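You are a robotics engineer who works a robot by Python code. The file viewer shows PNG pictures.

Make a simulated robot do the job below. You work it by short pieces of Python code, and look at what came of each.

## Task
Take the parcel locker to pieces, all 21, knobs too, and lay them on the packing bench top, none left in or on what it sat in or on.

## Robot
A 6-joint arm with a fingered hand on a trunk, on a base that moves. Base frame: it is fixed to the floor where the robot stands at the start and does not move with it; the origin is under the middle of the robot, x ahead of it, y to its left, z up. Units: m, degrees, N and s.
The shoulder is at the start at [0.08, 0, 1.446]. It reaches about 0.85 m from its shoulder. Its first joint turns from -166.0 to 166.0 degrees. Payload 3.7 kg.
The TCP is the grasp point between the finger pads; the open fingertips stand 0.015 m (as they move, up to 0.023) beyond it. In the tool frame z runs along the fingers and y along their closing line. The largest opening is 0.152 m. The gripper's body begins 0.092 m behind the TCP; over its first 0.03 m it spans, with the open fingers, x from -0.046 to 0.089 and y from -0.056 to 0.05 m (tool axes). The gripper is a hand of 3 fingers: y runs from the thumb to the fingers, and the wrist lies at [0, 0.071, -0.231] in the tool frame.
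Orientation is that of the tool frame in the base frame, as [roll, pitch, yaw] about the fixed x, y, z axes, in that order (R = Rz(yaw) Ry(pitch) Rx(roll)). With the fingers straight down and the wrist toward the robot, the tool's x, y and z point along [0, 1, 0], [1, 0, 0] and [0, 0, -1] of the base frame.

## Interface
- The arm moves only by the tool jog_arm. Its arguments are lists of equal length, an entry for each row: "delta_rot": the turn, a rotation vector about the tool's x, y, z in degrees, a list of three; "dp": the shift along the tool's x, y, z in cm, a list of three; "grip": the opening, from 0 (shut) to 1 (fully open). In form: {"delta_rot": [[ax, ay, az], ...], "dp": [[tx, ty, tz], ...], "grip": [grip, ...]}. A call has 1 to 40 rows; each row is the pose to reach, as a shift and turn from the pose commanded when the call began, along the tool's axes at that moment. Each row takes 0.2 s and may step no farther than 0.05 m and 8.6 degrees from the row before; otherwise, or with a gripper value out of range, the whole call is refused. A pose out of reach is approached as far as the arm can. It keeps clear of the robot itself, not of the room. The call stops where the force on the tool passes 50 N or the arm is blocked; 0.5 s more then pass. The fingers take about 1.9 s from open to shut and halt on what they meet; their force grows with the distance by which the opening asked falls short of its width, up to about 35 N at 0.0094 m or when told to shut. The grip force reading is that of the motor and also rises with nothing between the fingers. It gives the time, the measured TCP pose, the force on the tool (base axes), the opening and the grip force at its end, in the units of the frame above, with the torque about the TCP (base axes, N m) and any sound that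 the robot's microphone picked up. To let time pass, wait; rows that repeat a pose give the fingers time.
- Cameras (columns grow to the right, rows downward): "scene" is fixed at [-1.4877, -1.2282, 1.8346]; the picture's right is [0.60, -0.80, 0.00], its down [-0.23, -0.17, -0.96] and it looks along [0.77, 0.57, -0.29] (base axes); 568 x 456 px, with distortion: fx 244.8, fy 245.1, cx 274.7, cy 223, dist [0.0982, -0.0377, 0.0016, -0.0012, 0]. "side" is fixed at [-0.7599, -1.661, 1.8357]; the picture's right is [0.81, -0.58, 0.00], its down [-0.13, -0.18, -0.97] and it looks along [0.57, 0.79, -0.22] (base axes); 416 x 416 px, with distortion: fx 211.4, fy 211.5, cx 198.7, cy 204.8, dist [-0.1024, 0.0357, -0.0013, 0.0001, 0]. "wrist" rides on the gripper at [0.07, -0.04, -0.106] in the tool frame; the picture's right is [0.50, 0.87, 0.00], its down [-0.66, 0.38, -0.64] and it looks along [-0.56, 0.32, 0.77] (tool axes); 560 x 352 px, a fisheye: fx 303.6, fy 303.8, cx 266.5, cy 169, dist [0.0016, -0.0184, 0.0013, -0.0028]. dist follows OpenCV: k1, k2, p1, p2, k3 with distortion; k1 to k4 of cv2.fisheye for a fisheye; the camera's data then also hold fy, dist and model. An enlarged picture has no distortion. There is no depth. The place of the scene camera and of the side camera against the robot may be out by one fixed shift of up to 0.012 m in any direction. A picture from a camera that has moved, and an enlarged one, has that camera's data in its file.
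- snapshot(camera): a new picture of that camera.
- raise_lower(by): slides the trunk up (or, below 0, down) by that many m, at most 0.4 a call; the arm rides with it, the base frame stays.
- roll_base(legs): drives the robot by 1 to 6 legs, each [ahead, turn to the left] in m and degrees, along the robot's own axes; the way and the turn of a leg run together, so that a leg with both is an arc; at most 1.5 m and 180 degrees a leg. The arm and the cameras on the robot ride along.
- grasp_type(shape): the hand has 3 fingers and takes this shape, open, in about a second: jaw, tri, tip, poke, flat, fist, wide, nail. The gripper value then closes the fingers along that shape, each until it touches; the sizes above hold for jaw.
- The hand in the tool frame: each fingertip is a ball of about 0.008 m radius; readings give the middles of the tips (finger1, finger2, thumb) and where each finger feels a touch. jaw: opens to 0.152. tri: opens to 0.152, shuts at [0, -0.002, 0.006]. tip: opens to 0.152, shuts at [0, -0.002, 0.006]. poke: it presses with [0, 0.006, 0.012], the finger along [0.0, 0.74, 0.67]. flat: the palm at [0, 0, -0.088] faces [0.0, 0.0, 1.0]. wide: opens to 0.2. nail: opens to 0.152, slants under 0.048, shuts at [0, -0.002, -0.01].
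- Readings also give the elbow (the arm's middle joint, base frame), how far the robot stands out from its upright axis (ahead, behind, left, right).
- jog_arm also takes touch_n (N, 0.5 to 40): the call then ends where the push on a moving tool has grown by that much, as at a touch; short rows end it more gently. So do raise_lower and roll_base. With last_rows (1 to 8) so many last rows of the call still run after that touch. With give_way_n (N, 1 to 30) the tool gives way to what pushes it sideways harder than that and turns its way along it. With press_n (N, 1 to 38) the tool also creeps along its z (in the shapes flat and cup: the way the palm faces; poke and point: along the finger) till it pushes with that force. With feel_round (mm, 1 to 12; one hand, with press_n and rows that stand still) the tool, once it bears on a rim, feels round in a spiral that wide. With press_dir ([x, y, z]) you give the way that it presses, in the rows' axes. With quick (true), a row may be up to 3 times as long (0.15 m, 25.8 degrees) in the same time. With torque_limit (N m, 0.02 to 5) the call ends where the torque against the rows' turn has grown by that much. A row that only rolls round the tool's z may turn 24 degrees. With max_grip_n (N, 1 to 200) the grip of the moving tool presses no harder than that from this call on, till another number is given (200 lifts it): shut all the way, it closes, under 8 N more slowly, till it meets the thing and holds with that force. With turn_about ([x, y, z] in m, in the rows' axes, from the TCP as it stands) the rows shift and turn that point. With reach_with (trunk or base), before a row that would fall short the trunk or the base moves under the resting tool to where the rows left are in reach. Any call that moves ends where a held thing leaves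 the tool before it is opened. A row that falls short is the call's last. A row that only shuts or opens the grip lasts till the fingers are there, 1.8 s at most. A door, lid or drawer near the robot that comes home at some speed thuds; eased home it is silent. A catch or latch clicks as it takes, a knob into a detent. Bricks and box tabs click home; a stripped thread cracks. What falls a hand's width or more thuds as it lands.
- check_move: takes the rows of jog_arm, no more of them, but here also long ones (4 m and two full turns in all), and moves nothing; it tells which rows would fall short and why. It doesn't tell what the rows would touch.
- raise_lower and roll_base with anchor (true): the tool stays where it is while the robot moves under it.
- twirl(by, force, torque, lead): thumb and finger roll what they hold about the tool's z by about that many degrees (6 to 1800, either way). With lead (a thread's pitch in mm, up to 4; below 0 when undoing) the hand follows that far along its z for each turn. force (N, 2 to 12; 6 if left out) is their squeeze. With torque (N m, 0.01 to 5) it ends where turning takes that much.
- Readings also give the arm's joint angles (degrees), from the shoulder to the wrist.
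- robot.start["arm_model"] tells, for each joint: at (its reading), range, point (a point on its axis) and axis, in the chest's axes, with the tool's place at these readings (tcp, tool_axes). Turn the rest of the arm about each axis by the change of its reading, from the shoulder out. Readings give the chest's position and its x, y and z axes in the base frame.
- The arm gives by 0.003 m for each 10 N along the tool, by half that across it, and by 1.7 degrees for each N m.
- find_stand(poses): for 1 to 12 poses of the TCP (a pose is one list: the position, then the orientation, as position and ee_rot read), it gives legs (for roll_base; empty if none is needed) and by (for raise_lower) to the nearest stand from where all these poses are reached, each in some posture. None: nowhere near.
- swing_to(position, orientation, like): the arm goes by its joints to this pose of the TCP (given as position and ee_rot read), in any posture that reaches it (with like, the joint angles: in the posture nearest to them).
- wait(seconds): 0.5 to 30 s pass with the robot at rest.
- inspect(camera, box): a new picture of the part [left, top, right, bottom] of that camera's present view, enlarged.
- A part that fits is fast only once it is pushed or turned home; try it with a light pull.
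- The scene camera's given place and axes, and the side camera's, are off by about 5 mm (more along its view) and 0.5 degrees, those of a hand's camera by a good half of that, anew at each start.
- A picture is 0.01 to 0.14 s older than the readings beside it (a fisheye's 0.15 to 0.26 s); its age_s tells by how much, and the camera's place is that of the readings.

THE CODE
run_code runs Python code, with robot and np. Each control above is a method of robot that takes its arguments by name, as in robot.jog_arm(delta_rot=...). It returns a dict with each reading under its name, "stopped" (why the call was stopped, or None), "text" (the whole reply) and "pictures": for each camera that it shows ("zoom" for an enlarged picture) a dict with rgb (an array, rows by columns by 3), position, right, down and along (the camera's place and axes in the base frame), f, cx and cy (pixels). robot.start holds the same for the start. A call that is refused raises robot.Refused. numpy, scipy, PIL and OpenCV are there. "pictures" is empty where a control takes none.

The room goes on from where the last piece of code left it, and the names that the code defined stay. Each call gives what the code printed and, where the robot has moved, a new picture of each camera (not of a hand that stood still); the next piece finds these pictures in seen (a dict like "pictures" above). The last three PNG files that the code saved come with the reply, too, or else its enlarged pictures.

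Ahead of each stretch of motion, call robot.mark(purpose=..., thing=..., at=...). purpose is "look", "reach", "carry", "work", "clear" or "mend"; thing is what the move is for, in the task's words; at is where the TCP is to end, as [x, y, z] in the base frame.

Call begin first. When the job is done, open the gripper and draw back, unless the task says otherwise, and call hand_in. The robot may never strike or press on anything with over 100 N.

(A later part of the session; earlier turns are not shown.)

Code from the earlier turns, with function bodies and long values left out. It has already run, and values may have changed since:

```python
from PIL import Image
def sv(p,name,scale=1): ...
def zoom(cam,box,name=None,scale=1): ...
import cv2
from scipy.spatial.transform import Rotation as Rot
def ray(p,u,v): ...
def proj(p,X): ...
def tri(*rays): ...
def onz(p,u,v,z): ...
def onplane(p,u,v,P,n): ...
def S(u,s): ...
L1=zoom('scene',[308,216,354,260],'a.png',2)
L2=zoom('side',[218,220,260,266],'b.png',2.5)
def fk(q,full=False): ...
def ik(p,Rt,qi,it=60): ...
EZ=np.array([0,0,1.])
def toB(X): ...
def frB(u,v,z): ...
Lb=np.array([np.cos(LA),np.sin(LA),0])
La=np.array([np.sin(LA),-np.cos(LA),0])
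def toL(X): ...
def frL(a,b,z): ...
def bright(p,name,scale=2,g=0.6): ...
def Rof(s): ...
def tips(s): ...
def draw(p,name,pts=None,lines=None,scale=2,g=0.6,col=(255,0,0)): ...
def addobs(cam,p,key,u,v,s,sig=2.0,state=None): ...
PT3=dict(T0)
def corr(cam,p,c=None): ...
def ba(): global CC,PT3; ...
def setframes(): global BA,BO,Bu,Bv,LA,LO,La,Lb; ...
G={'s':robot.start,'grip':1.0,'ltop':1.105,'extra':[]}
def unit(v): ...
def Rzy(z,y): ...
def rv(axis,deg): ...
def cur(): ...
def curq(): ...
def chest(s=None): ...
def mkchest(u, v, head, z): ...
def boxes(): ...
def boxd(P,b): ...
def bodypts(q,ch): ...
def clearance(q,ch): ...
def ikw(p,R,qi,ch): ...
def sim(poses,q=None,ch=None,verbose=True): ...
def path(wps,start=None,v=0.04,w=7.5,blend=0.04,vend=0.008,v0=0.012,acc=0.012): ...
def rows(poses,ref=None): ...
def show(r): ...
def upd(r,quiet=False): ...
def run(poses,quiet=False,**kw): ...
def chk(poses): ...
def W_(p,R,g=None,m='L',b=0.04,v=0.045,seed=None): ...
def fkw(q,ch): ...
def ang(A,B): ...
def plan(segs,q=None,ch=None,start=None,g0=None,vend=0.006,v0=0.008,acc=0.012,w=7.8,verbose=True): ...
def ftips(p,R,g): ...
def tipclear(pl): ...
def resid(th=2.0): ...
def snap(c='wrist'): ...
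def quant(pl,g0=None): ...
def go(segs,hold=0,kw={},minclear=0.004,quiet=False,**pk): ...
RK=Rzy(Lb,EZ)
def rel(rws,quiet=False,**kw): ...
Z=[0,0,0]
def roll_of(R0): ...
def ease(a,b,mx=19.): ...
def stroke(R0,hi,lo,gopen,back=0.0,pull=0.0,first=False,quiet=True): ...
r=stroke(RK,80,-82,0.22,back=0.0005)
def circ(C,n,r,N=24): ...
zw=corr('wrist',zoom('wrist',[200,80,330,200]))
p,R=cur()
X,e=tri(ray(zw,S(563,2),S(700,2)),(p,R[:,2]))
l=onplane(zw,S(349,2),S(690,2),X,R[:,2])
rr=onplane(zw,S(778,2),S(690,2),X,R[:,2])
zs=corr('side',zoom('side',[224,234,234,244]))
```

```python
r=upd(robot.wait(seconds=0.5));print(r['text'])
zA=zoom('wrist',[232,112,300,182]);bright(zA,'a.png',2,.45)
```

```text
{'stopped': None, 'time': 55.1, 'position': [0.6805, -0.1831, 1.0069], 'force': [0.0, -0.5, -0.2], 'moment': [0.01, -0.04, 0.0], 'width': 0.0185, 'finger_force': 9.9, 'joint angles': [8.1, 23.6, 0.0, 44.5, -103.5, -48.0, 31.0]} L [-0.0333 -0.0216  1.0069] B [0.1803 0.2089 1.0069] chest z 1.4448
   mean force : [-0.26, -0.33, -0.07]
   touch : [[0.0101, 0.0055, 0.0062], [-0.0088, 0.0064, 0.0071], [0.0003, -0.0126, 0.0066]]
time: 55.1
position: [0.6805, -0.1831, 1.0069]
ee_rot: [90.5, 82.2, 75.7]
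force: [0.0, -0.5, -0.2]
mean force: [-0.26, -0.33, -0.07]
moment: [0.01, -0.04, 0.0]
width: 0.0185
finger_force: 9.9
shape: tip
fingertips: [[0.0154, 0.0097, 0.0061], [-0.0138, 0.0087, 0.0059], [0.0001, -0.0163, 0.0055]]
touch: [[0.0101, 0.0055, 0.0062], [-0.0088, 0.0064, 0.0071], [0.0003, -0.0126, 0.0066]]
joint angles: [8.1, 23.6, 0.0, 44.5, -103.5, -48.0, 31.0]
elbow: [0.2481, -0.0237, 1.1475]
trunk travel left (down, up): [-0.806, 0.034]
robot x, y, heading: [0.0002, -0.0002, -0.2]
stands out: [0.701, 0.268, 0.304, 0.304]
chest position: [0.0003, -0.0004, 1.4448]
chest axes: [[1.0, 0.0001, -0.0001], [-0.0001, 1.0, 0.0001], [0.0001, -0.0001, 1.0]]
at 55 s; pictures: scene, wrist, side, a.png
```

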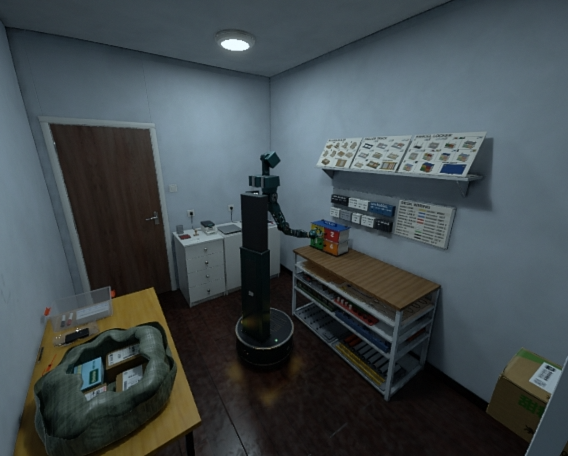

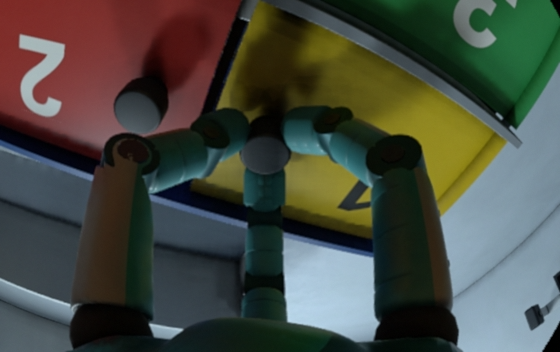

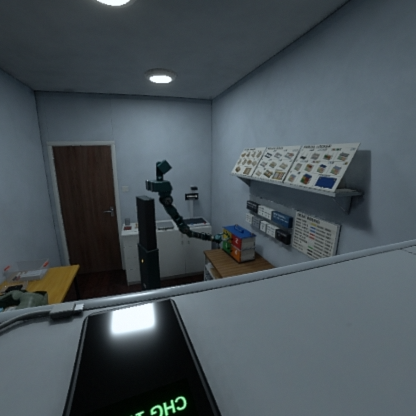

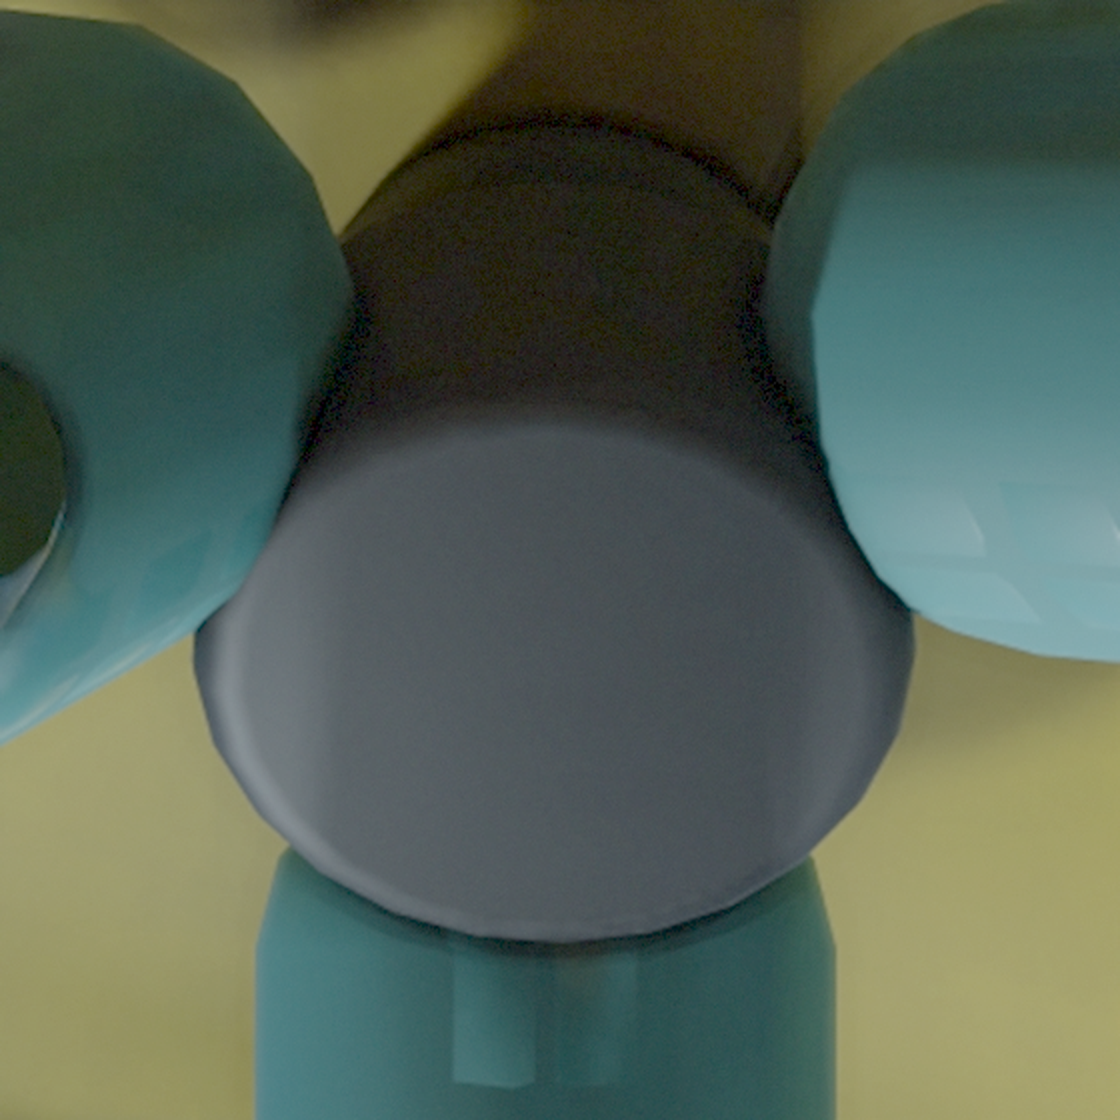

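```python
r=rel([(Z,[0,0,-7.5],0),(Z,[0,0,-7.5],0),(Z,[0,0,-7.5],0)]);print(r['moment'],r['fingertips'])
zB=zoom('wrist',[232,112,300,182]);bright(zB,'b.png',2,.45)
def rim(p,c=(277,325)):
    im=cv2.GaussianBlur(p['rgb'].astype(np.float32),(0,0),0.8);y=im[...,1]-im[...,2]*0.9;out=[]
    for a in np.radians(np.r_[np.arange(-4,38,.5),np.arange(142,184,.5)]):
        rr=np.arange(120,200,.1);xs=c[0]+rr*np.cos(a);ys=c[1]+rr*np.sin(a)*.8
        v=cv2.remap(y,xs[None].astype(np.float32),ys[None].astype(np.float32),cv2.INTER_LINEAR)[0];th=(v[:100].mean()+v[-60:].mean())/2
        out.append(rr[np.argmax(v>th)])
    return np.array(out)
im=np.zeros((400,900,3),np.uint8)+255
for p_,col in ((zA,(255,0,0)),(zB,(0,0,255))):
    o=rim(p_)
    for h,sl in enumerate((slice(0,84),slice(84,168))):
        v=o[sl];x=np.arange(84);v=v-np.polyval(np.polyfit(x,v,2),x)
        cv2.polylines(im,[np.stack([x*10+20,100+200*h-v*60],1).astype(np.int32)],False,col,1)
Image.fromarray(im).save('c.png')
```

```text
{'stopped': None, 'time': 56.2, 'position': [0.6804, -0.1835, 1.0067], 'force': [-0.1, 0.3, 0.2], 'moment': [0.05, 0.0, 0.0], 'width': 0.0182, 'finger_force': 10.4, 'joint angles': [8.0, 25.6, 0.0, 38.3, -112.5, -52.1, 34.0]} L [-0.0329 -0.0216  1.0067] B [0.1807 0.209  1.0067] chest z 1.4458
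   mean force : [0.0, -0.02, -0.08]
   touch : [[0.0093, 0.0055, 0.0062], [-0.0094, 0.0056, 0.0073], [0.0015, -0.0122, 0.0065]]
   joints allow a turn about the tool's z of : [190.0, -10.0]
[0.05, 0.0, 0.0] [[0.0154, 0.0097, 0.0061], [-0.0138, 0.0087, 0.0059], [0.0001, -0.0163, 0.0055]]
at 56 s; pictures: scene, wrist, side, b.png, c.png
```

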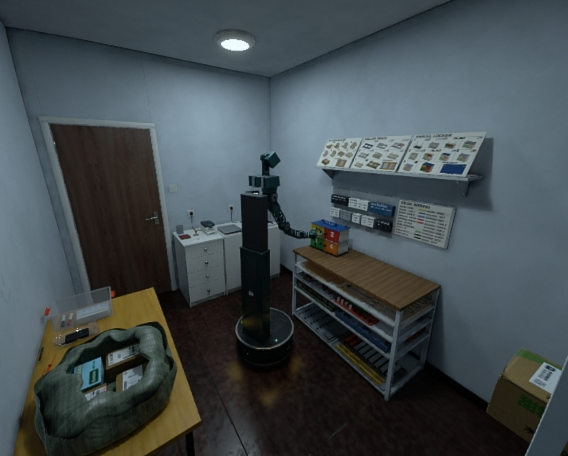

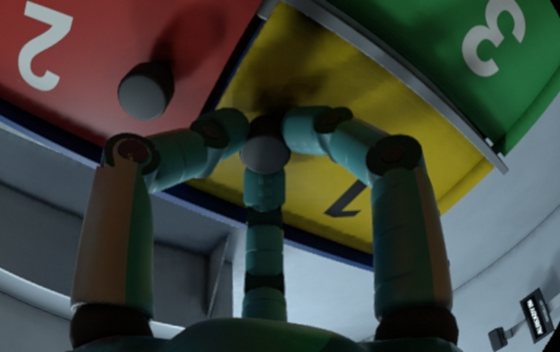

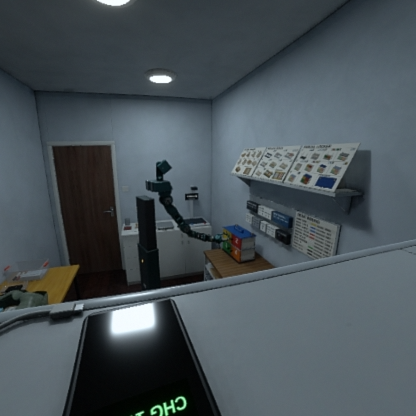

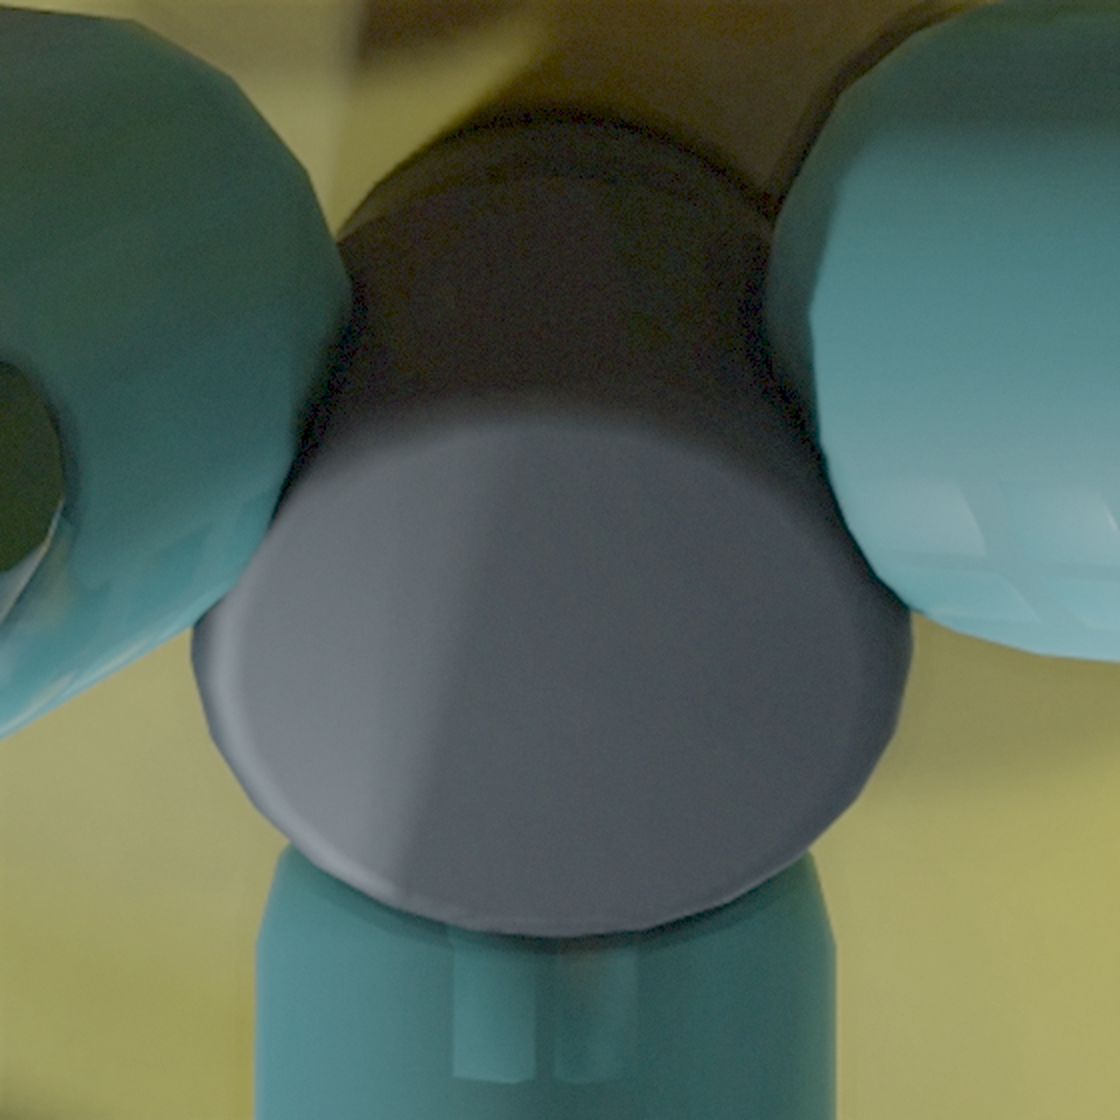

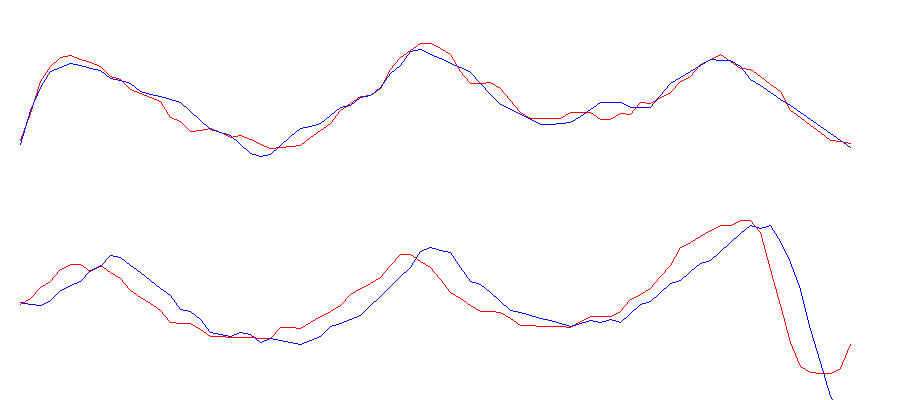

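```python
def reproj(p,C,half=0.045,N=520,cam='side'):
    q=corr(cam,p);c=proj(q,C)[0];sc=half/np.linalg.norm(C-q['position'])*q['f']
    xs,ys=np.meshgrid(np.linspace(-sc,sc,N)+c[0],np.linspace(-sc,sc,N)+c[1])
    im=cv2.remap(p['rgb'],xs.astype(np.float32),ys.astype(np.float32),cv2.INTER_CUBIC)
    return (255*(im/255.)**.5).astype(np.uint8)
zs=zoom('side',[224,234,234,244]);C=frL(-.035,-.01,1.005)
A,B=reproj(L2,C),reproj(zs,C)
im=np.vstack([A,B])
for x in range(20,520,40): im[::6,x]=255
zc=zoom('scene',[314,231,326,243]);A,B=reproj(L1,C,cam='scene'),reproj(zc,C,cam='scene');im2=np.vstack([A,B])
for x in range(20,520,40): im2[::6,x]=255
Image.fromarray(np.hstack([im,im2])).save('a.png')
```

```text
at 56 s; pictures: a.png
```

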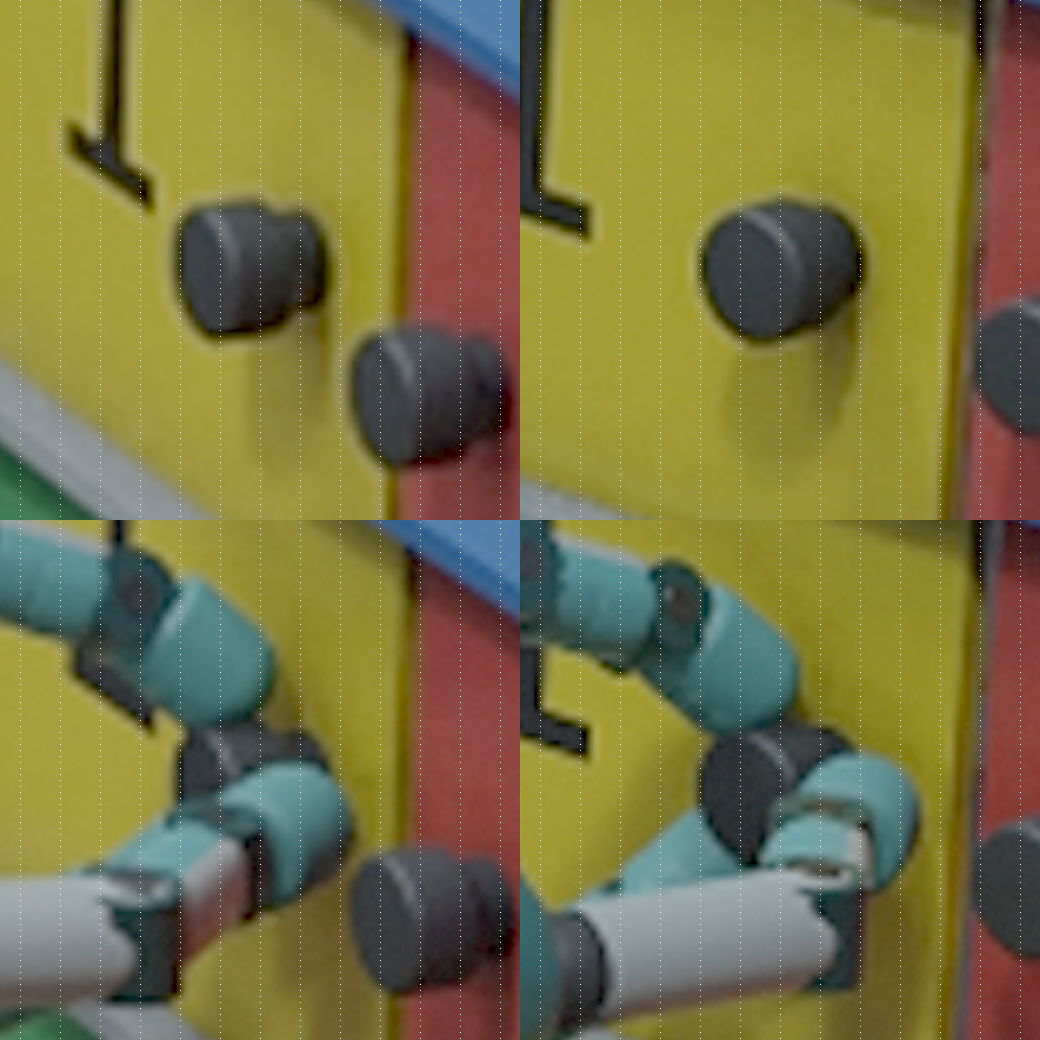

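```python
def rp(p,cam,C=frL(-.035,-.01,1.005),half=0.045,N=520):
    q=corr(cam,p);c=proj(q,C)[0];sc=half/np.linalg.norm(C-q['position'])*q['f']
    xs,ys=np.meshgrid(np.linspace(-sc,sc,N)+c[0],np.linspace(-sc,sc,N)+c[1])
    im=cv2.remap(p['rgb'].astype(np.float32),xs.astype(np.float32),ys.astype(np.float32),cv2.INTER_CUBIC)
    return im
def shift(A,B,box):
    x0,y0,x1,y1=box;f=lambda I:cv2.GaussianBlur((I[...,0]+I[...,1]-2*I[...,2]).clip(0),(0,0),2)
    m=cv2.matchTemplate(f(B)[y0-12:y1+12,x0-12:x1+12],f(A)[y0:y1,x0:x1],cv2.TM_CCOEFF_NORMED);j,i=np.unravel_index(m.argmax(),m.shape)
    sub=lambda a,b,c:.5*(a-c)/(a-2*b+c)
    return np.array([i-12+(sub(*m[j,i-1:i+2]) if 0<i<24 else 0),j-12+(sub(*m[j-1:j+2,i]) if 0<j<24 else 0),m.max()])
zs=zoom('side',[224,234,234,244]);zc=zoom('scene',[314,231,326,243])
A,B=rp(L2,'side'),rp(zs,'side')
print('side digit',shift(A,B,(95,175,150,215)),'knob',shift(A,B,(160,212,195,270)),'door edge',shift(A,B,(380,30,420,200)))
A2,B2_=rp(L1,'scene'),rp(zc,'scene')
print('scene digit',shift(A2,B2_,(25,195,85,250)),'knob',shift(A2,B2_,(165,215,215,285)),'door edge',shift(A2,B2_,(430,60,470,280)))
def edge(I,y0,y1,x0,x1):
    v=(I[y0:y1,x0:x1,0]+I[y0:y1,x0:x1,1]-2*I[y0:y1,x0:x1,2]).mean(0);d=np.abs(np.diff(v));d=np.clip(d-d.max()*.3,0,None);return x0+(d*np.arange(len(d))).sum()/d.sum()
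print('side knob',edge(A,245,265,160,195),edge(B,245,265,160,195),'door',edge(A,100,200,385,420),edge(B,100,200,385,420),'digit stem',edge(A,2,25,95,113),edge(B,2,25,95,118))
print('scene knob',edge(A2,255,275,165,200),edge(B2_,255,275,165,200),'digit',edge(A2,212,228,55,85),edge(B2_,212,228,55,85))
```

```text
side digit [1.8626 2.1276 0.989 ] knob [-0.9075  3.9759  0.9936] door edge [1.6694 5.6354 0.9946]
scene digit [-0.6027  0.655   0.9948] knob [-4.2073  1.871   0.9822] door edge [-1.302  -4.9867  0.984 ]
side knob 170.81141644614215 171.29427006348348 door 395.17754159626827 396.75025861023397 digit stem 103.15993398208174 106.62811749606361
scene knob 177.23757344355542 175.05126179821482 digit 70.74757086675243 69.47293160848919
at 56 s; pictures: 073_zoom.png, 074_zoom.png
```

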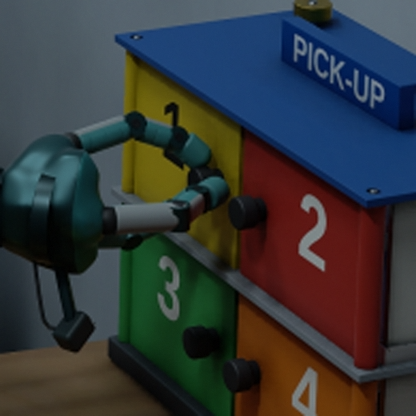

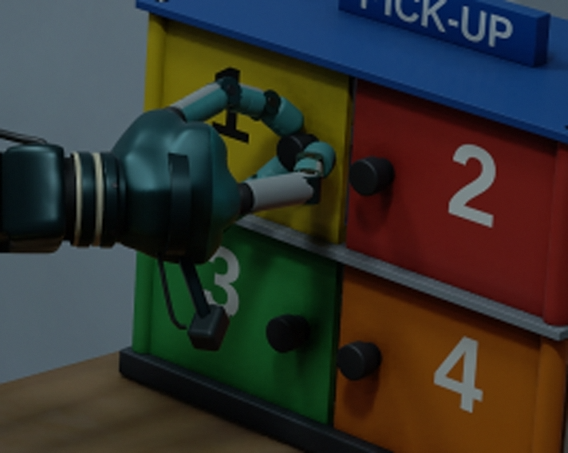

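```python
ref=dict(side=zs,scene=zc,w=zoom('wrist',[180,60,400,230]),st=G['s'])
r=stroke(RK,85,-89.5,0.22);print(r.get('mean force'))
r=stroke(RK,85,-89.5,0.22);r=upd(robot.wait(seconds=.5))
zs2=zoom('side',[224,234,234,244]);zc2=zoom('scene',[314,231,326,243]);wz=zoom('wrist',[180,60,400,230])
A,B=rp(zs,'side'),rp(zs2,'side')
print('side digit',shift(A,B,(95,175,150,215)),'knob',shift(A,B,(160,212,195,270)),'door edge',shift(A,B,(380,30,420,200)))
A2,B2_=rp(zc,'scene'),rp(zc2,'scene')
print('scene digit',shift(A2,B2_,(25,195,85,250)),'knob',shift(A2,B2_,(165,215,215,285)),'door edge',shift(A2,B2_,(430,60,470,280)))
g=lambda I:(255*(I.clip(0,255)/255.)**.5).astype(np.uint8)
Image.fromarray(g(np.hstack([np.vstack([A,B]),np.vstack([A2,B2_])]))).save('a.png')
Image.fromarray(g(np.hstack([ref['w']['rgb'],wz['rgb']]))).save('b.png')
```

```text
None t 63.4 L [-0.033  -0.0232  1.0064] F [-0.7, -0.9, -0.2] M [0.02, 0.03, -0.02] w 0.0174 10.4 None roll -90
None
None t 70.5 L [-0.0326 -0.0227  1.0064] F [0.0, 0.4, 0.5] M [-0.01, 0.01, 0.05] w 0.0204 10.7 None roll -90
{'stopped': None, 'time': 71.1, 'position': [0.6792, -0.1832, 1.0067], 'force': [-0.2, -0.1, 0.3], 'moment': [0.0, 0.03, 0.03], 'width': 0.0203, 'finger_force': 10.2, 'joint angles': [8.0, 25.7, 0.0, 38.0, -112.4, -52.1, 34.6]} L [-0.0329 -0.0228  1.0067] B [0.1809 0.2077 1.0067] chest z 1.4458
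   mean force : [-0.33, 0.32, 0.0]
   touch : [[0.0067, 0.0033, 0.0076], [-0.0112, 0.0061, 0.0058], [-0.0007, -0.0141, 0.006]]
side digit [ 0.2236 -7.1446  0.9993] knob [-1.1543 -6.8365  0.9915] door edge [4.9337 5.4855 0.9927]
scene digit [ 4.3507 -5.7839  0.9951] knob [ 3.6343 -7.0833  0.9831] door edge [ 2.1309 12.      0.9734]
at 71 s; pictures: scene, wrist, side, a.png, b.png
```

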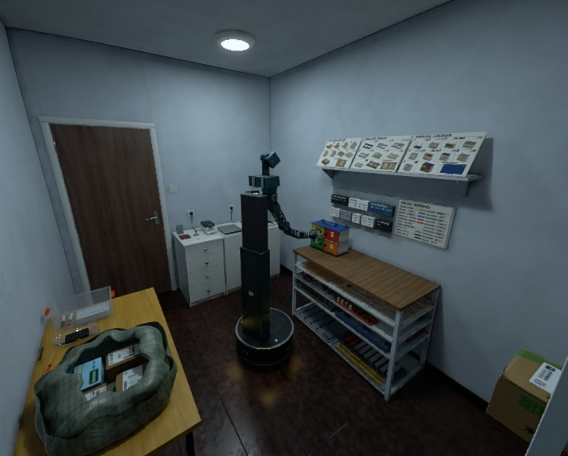

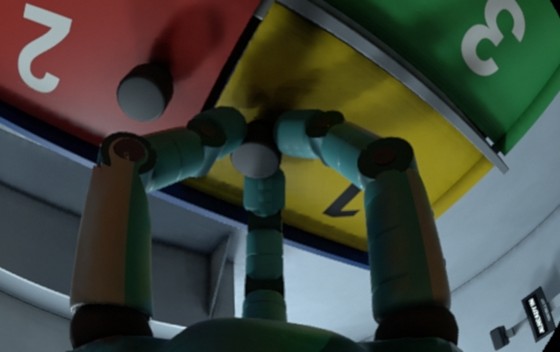

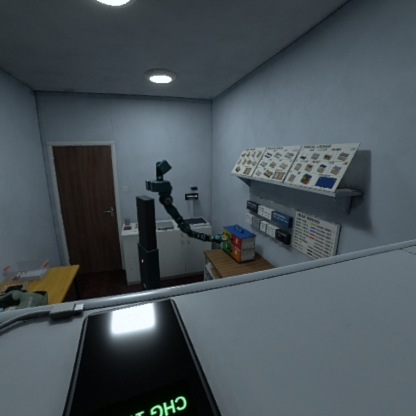

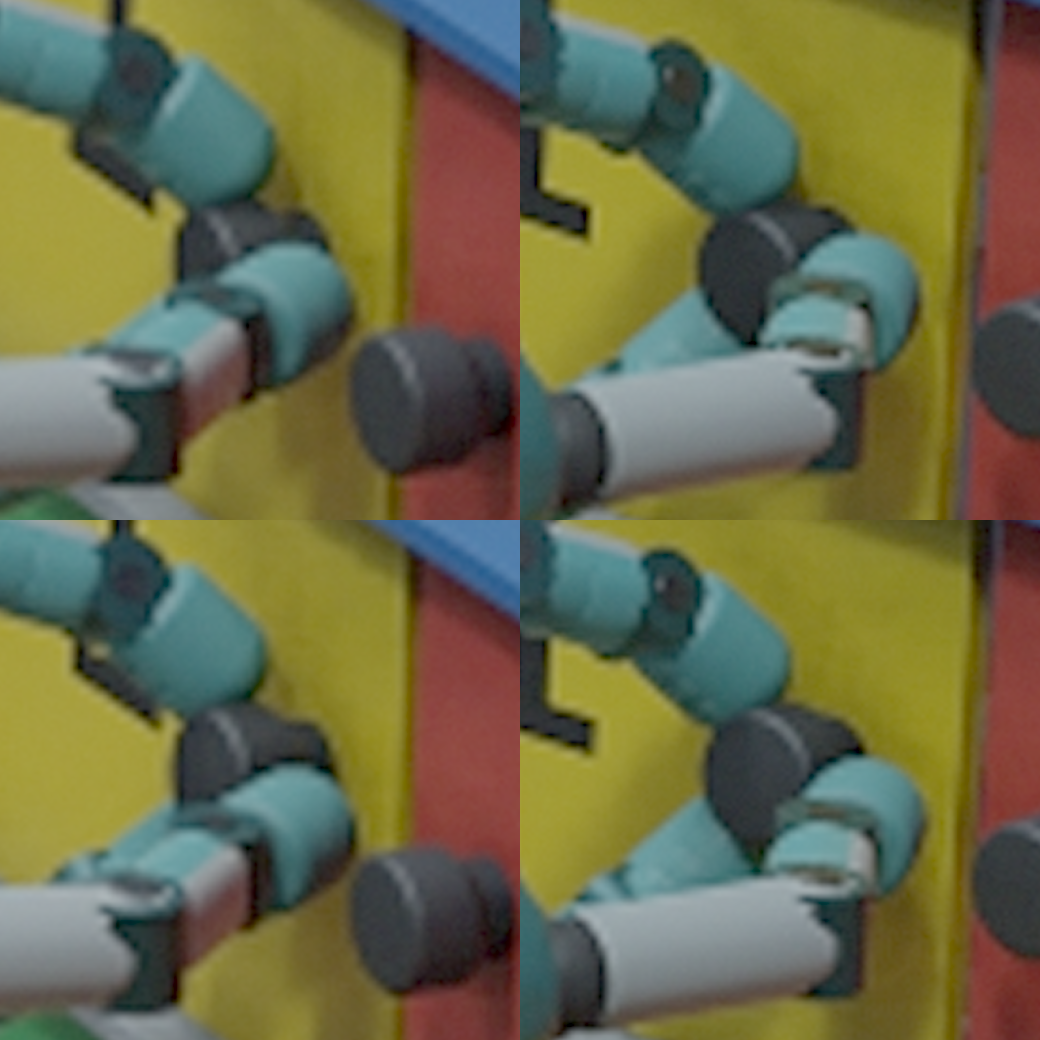

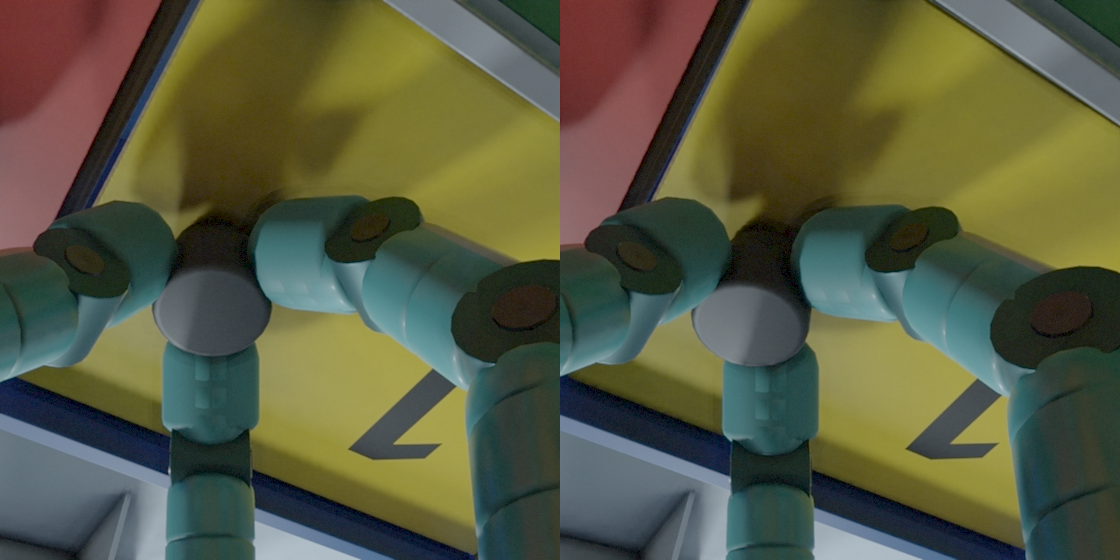

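```python
def sounds(r): return [l for l in r['text'].split('\n') if 'sound' in l or 'heard' in l]
def fL(r,k='force'): f=np.array(r[k]);return np.array([f@La,f@Lb,f[2]])
def wrel(d,**kw):  # straight shifts given in the base frame, grip unchanged
    R=cur()[1];return rel([(R.T@np.array(x),Z,G['grip']) for x in d],**kw)
robot.mark(purpose='work',thing='knob of door 1',at=frL(-0.031,-0.04,1.004).tolist())
rel([(Z,Z,0.22)],quiet=True)
RG=RK@rv(EZ,-60)
r=go([W_(frL(-0.031,-0.020,1.0058),RG)])
r=rel([(Z,Z,0),(Z,Z,0)],max_grip_n=200);print(r['fingertips'])
r=wrel([-EZ*0.001*i for i in range(1,9)],touch_n=12);print(fL(r),r['fingertips'])
```

```text
{'n': 7, 'err': 0.0, 'margin': array([154.,  87.,  37.,  53.,  64., 138.]), 'clear': (0.081, 'hand/locker'), 'at': 4, 'minq5': 39, 'qend': array([ 10.,  21.,  54., -78., -39.,  24.])}
{'stopped': None, 'time': 74.1, 'position': [0.6816, -0.1834, 1.0055], 'force': [-0.6, 0.5, -0.6], 'moment': [-0.02, -0.02, -0.02], 'width': 0.0322, 'finger_force': 0.1, 'joint angles': [9.4, 21.0, 0.0, 54.7, -77.7, -40.0, 23.8]} L [-0.0333 -0.0204  1.0055] B [0.1802 0.2101 1.0055] chest z 1.4458
   joints allow a turn about the tool's z of : [150.0, -40.0]
{'stopped': None, 'time': 75.4, 'position': [0.6819, -0.1835, 1.0055], 'force': [-0.6, 0.0, -0.7], 'moment': [0.0, -0.03, -0.02], 'width': 0.0193, 'finger_force': 24.5, 'joint angles': [9.4, 21.0, 0.0, 54.7, -77.7, -40.0, 23.7]} L [-0.0333 -0.0201  1.0055] B [0.1802 0.2104 1.0055] chest z 1.4458
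   mean force : [-0.13, -0.11, -0.14]
   touch : [[0.0114, 0.0067, 0.0062], [-0.0101, 0.0058, 0.0058], [0.0002, -0.0107, 0.0063]]
   joints allow a turn about the tool's z of : [150.0, -40.0]
[[0.0143, 0.0085, 0.0067], [-0.0139, 0.0072, 0.0051], [-0.0003, -0.0159, 0.0063]]
{'stopped': None, 'time': 77.3, 'position': [0.6824, -0.1846, 1.0039], 'force': [-2.0, -0.3, 10.0], 'moment': [-0.02, -0.18, -0.02], 'width': 0.0197, 'finger_force': 34.7, 'joint angles': [9.5, 21.9, 0.0, 52.1, -80.0, -39.5, 27.1]} L [-0.0323 -0.0193  1.0039] B [0.1811 0.2112 1.0039] chest z 1.4459
   touch : [[0.011, 0.0063, 0.0048], [-0.0107, 0.0067, 0.0048], [-0.0005, -0.0114, 0.0045]]
   joints allow a turn about the tool's z of : [150.0, -30.0]
[ 0.7968 -1.8588 10.    ] [[0.0144, 0.0091, 0.0043], [-0.0139, 0.0072, 0.0051], [0.0002, -0.015, 0.0046]]
at 77 s; pictures: scene, wrist, side
```

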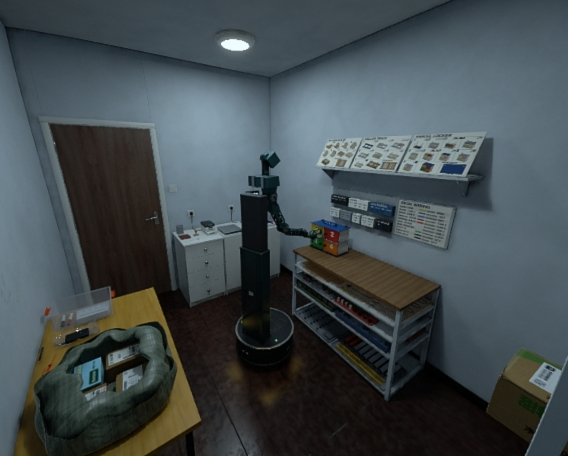

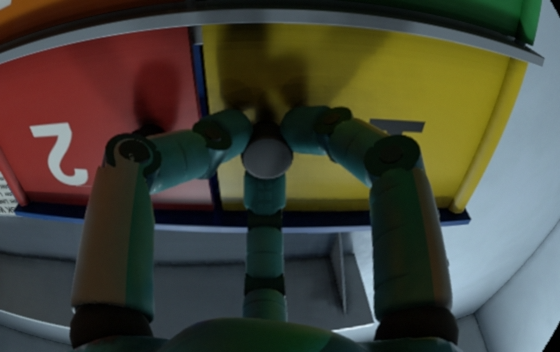

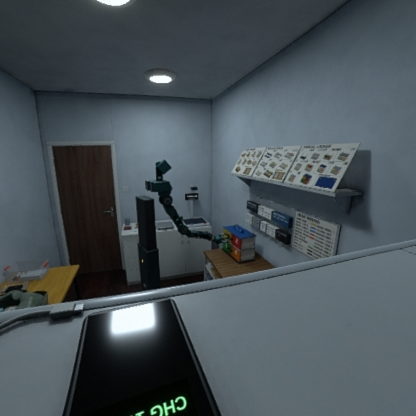

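```python
r=wrel([-Lb*0.0015*i-EZ*0.0005*i for i in range(1,5)]);print(fL(r),sounds(r))
bright(zoom('side',[224,234,234,244]),'a.png',2.5)
```

```text
{'stopped': None, 'time': 78.4, 'position': [0.6783, -0.1845, 1.0022], 'force': [2.4, -1.7, 11.7], 'moment': [-0.06, -0.21, -0.02], 'width': 0.0197, 'finger_force': 35.0, 'joint angles': [9.4, 21.0, 0.0, 53.3, -80.0, -39.5, 27.2]} L [-0.0314 -0.0233  1.0022] B [0.1824 0.2073 1.0022] chest z 1.4456
   touch : [[0.0103, 0.006, 0.0052], [-0.0097, 0.0072, 0.0056], [0.0001, -0.0113, 0.0044]]
   joints allow a turn about the tool's z of : [150.0, -40.0]
[ 1.0367  2.7523 11.7   ] []
at 78 s; pictures: scene, wrist, side, a.png
```

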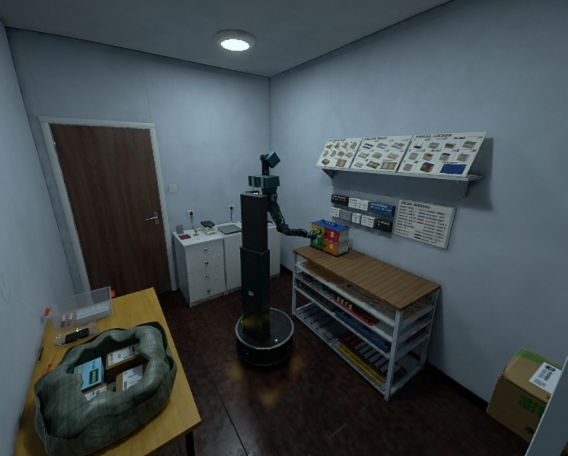

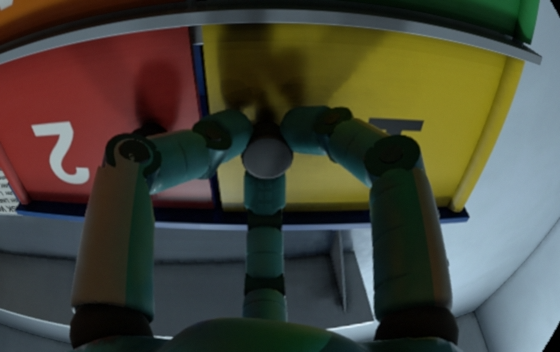

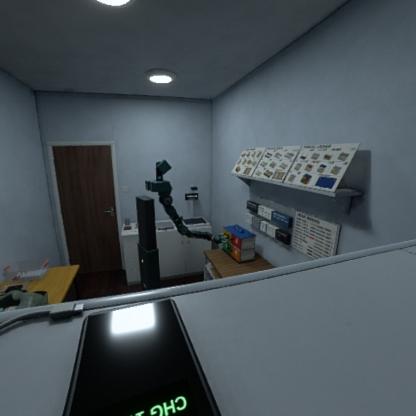

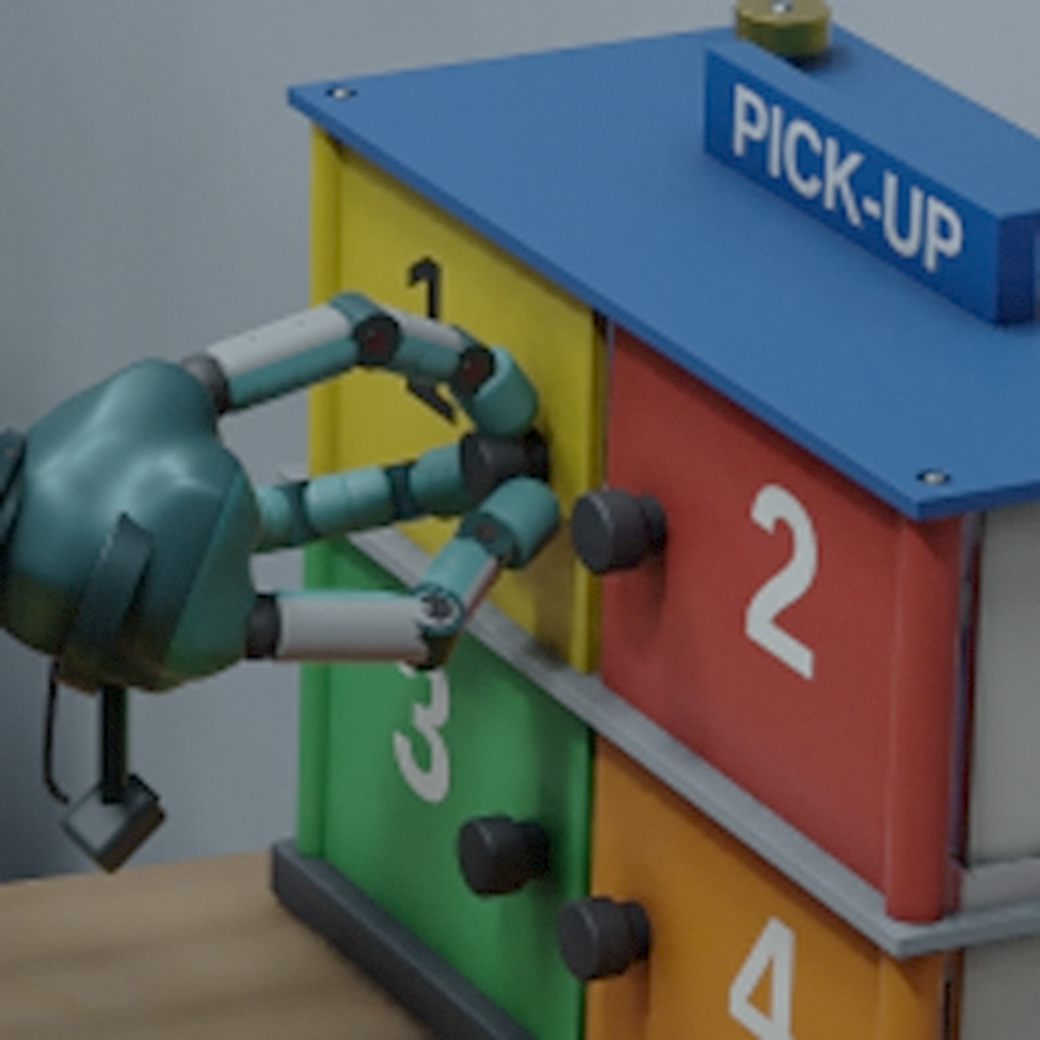

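```python
r=wrel([-EZ*0.002*i for i in range(1,6)],touch_n=12);print(fL(r),sounds(r),r['fingertips'])
r=wrel([-Lb*0.0015*i for i in range(1,4)]+[-Lb*0.0045]*2);print(fL(r),fL(r,'mean force'),sounds(r))
bright(zoom('side',[224,234,234,244]),'a.png',2.5)
```

```text
{'stopped': None, 'time': 79.7, 'position': [0.6788, -0.183, 1.0039], 'force': [0.9, -1.0, 22.6], 'moment': [-0.1, -0.33, -0.05], 'width': 0.0194, 'finger_force': 35.3, 'joint angles': [9.4, 22.0, 0.0, 50.5, -83.1, -39.1, 31.2]} L [-0.033  -0.0232  1.0039] B [0.1808 0.2073 1.0039] chest z 1.446
   touch : [[0.0109, 0.0056, 0.0052], [-0.011, 0.0065, 0.0063], [-0.0001, -0.0098, 0.0055]]
   joints allow a turn about the tool's z of : [140.0, -30.0]
[ 0.7394  1.1239 22.6   ] [] [[0.015, 0.0081, 0.0056], [-0.0154, 0.0095, 0.0056], [0.0002, -0.015, 0.0046]]
{'stopped': None, 'time': 80.9, 'position': [0.6773, -0.1835, 1.002], 'force': [4.6, -2.3, 22.3], 'moment': [-0.04, -0.27, -0.03], 'width': 0.0196, 'finger_force': 34.4, 'joint angles': [9.4, 21.2, 0.0, 51.8, -82.5, -39.3, 30.5]} L [-0.0321 -0.0245  1.002 ] B [0.1818 0.206  1.002 ] chest z 1.4461
   mean force : [4.16, -2.64, 21.74]
   touch : [[0.009, 0.0072, 0.0049], [-0.0111, 0.0066, 0.0064], [0.0005, -0.0106, 0.0045]]
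   joints allow a turn about the tool's z of : [140.0, -30.0]
[ 1.0599  5.0326 22.3   ] [ 1.5002  4.693  21.74  ] []
at 81 s; pictures: scene, wrist, side, a.png
```

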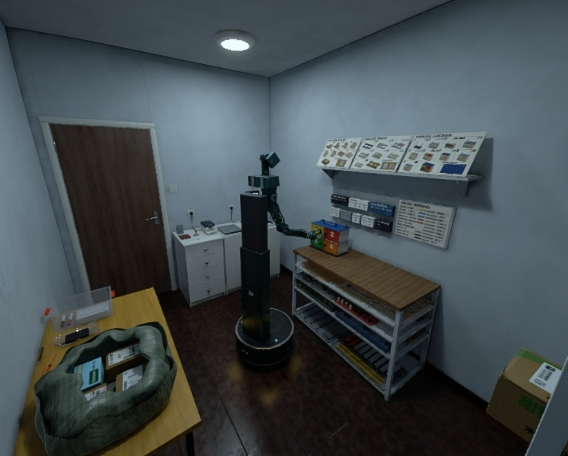

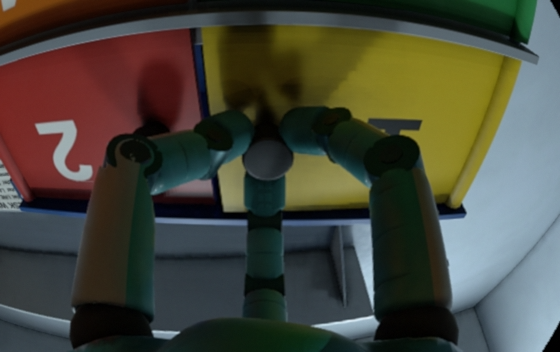

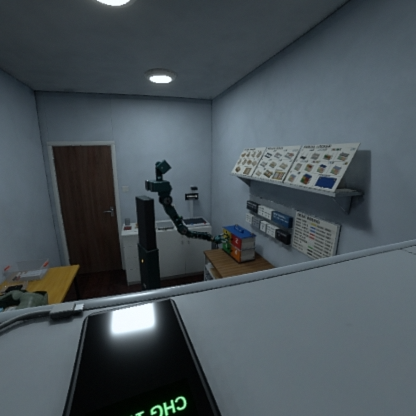

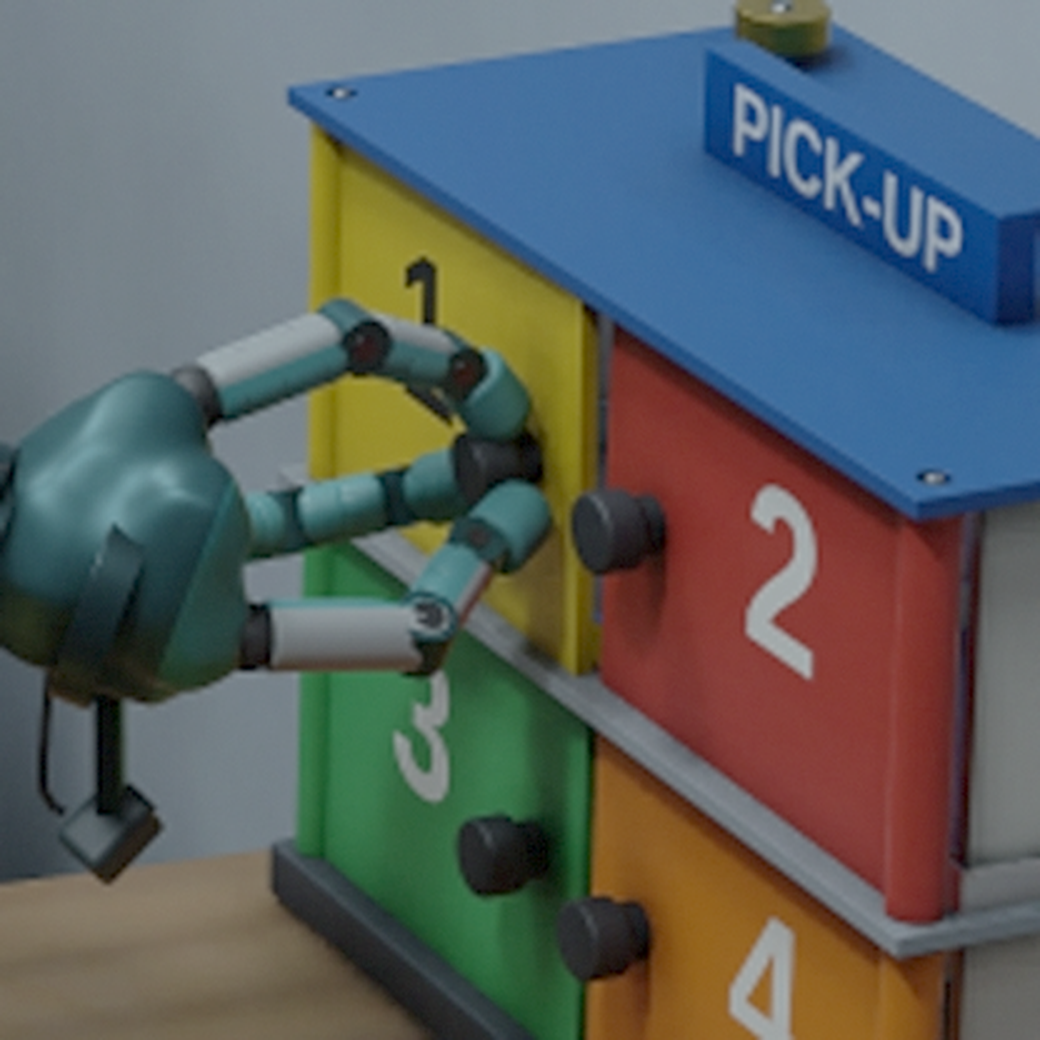

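```python
zs3=zoom('side',[224,234,234,244]);wz3=zoom('wrist',[180,60,400,230])
rw=[(Z,[0,0,x],0) for x in ease(0,60,15)]
r=rel(rw+[rw[-1]]*2);print(fL(r),fL(r,'mean force'),fL(r,'moment'),sounds(r))
rw=[(Z,[0,0,x],0) for x in ease(0,-60,15)]
r=rel(rw+[rw[-1]]*2);print(fL(r),fL(r,'mean force'),fL(r,'moment'),sounds(r))
zs4=zoom('side',[224,234,234,244]);wz4=zoom('wrist',[180,60,400,230])
A,B=rp(zs3,'side'),rp(zs4,'side')
Image.fromarray(g(np.vstack([A,B]))).save('a.png')
Image.fromarray(g(np.hstack([wz3['rgb'],wz4['rgb']]))).save('b.png')
```

```text
{'stopped': None, 'time': 82.5, 'position': [0.6748, -0.1813, 1.0002], 'force': [1.7, 0.6, 19.3], 'moment': [-0.22, -0.29, 0.09], 'width': 0.0196, 'finger_force': 34.9, 'joint angles': [18.2, 17.6, 0.0, 64.7, 4.8, -30.5, -6.5]} L [-0.0336 -0.0275  1.0002] B [0.1806 0.2029 1.0002] chest z 1.4455
   mean force : [1.09, 1.01, 19.43]
   touch : [[0.011, 0.0075, 0.0049], [-0.0112, 0.0072, 0.0048], [-0.0003, -0.0106, 0.0046]]
   joints allow a turn about the tool's z of : [90.0, -90.0]
[-1.011   1.4926 19.3   ] [-1.2531  0.7986 19.43  ] [ 0.3363 -0.1394  0.09  ] []
{'stopped': None, 'time': 84.2, 'position': [0.673, -0.182, 1.0016], 'force': [0.6, -0.5, 21.9], 'moment': [0.19, -0.37, -0.01], 'width': 0.0195, 'finger_force': 35.0, 'joint angles': [9.4, 20.7, 0.0, 52.2, -82.6, -38.8, 31.0]} L [-0.0325 -0.0291  1.0016] B [0.1818 0.2015 1.0016] chest z 1.4455
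   mean force : [1.16, -0.59, 21.75]
   touch : [[0.0103, 0.0053, 0.0051], [-0.0117, 0.007, 0.0059], [0.0001, -0.0104, 0.0057]]
   joints allow a turn about the tool's z of : [150.0, -30.0]
[ 0.3317  0.7071 21.9   ] [ 0.2769  1.2716 21.75  ] [ 0.3098  0.2775 -0.01  ] []
at 84 s; pictures: scene, wrist, side, a.png, b.png
```

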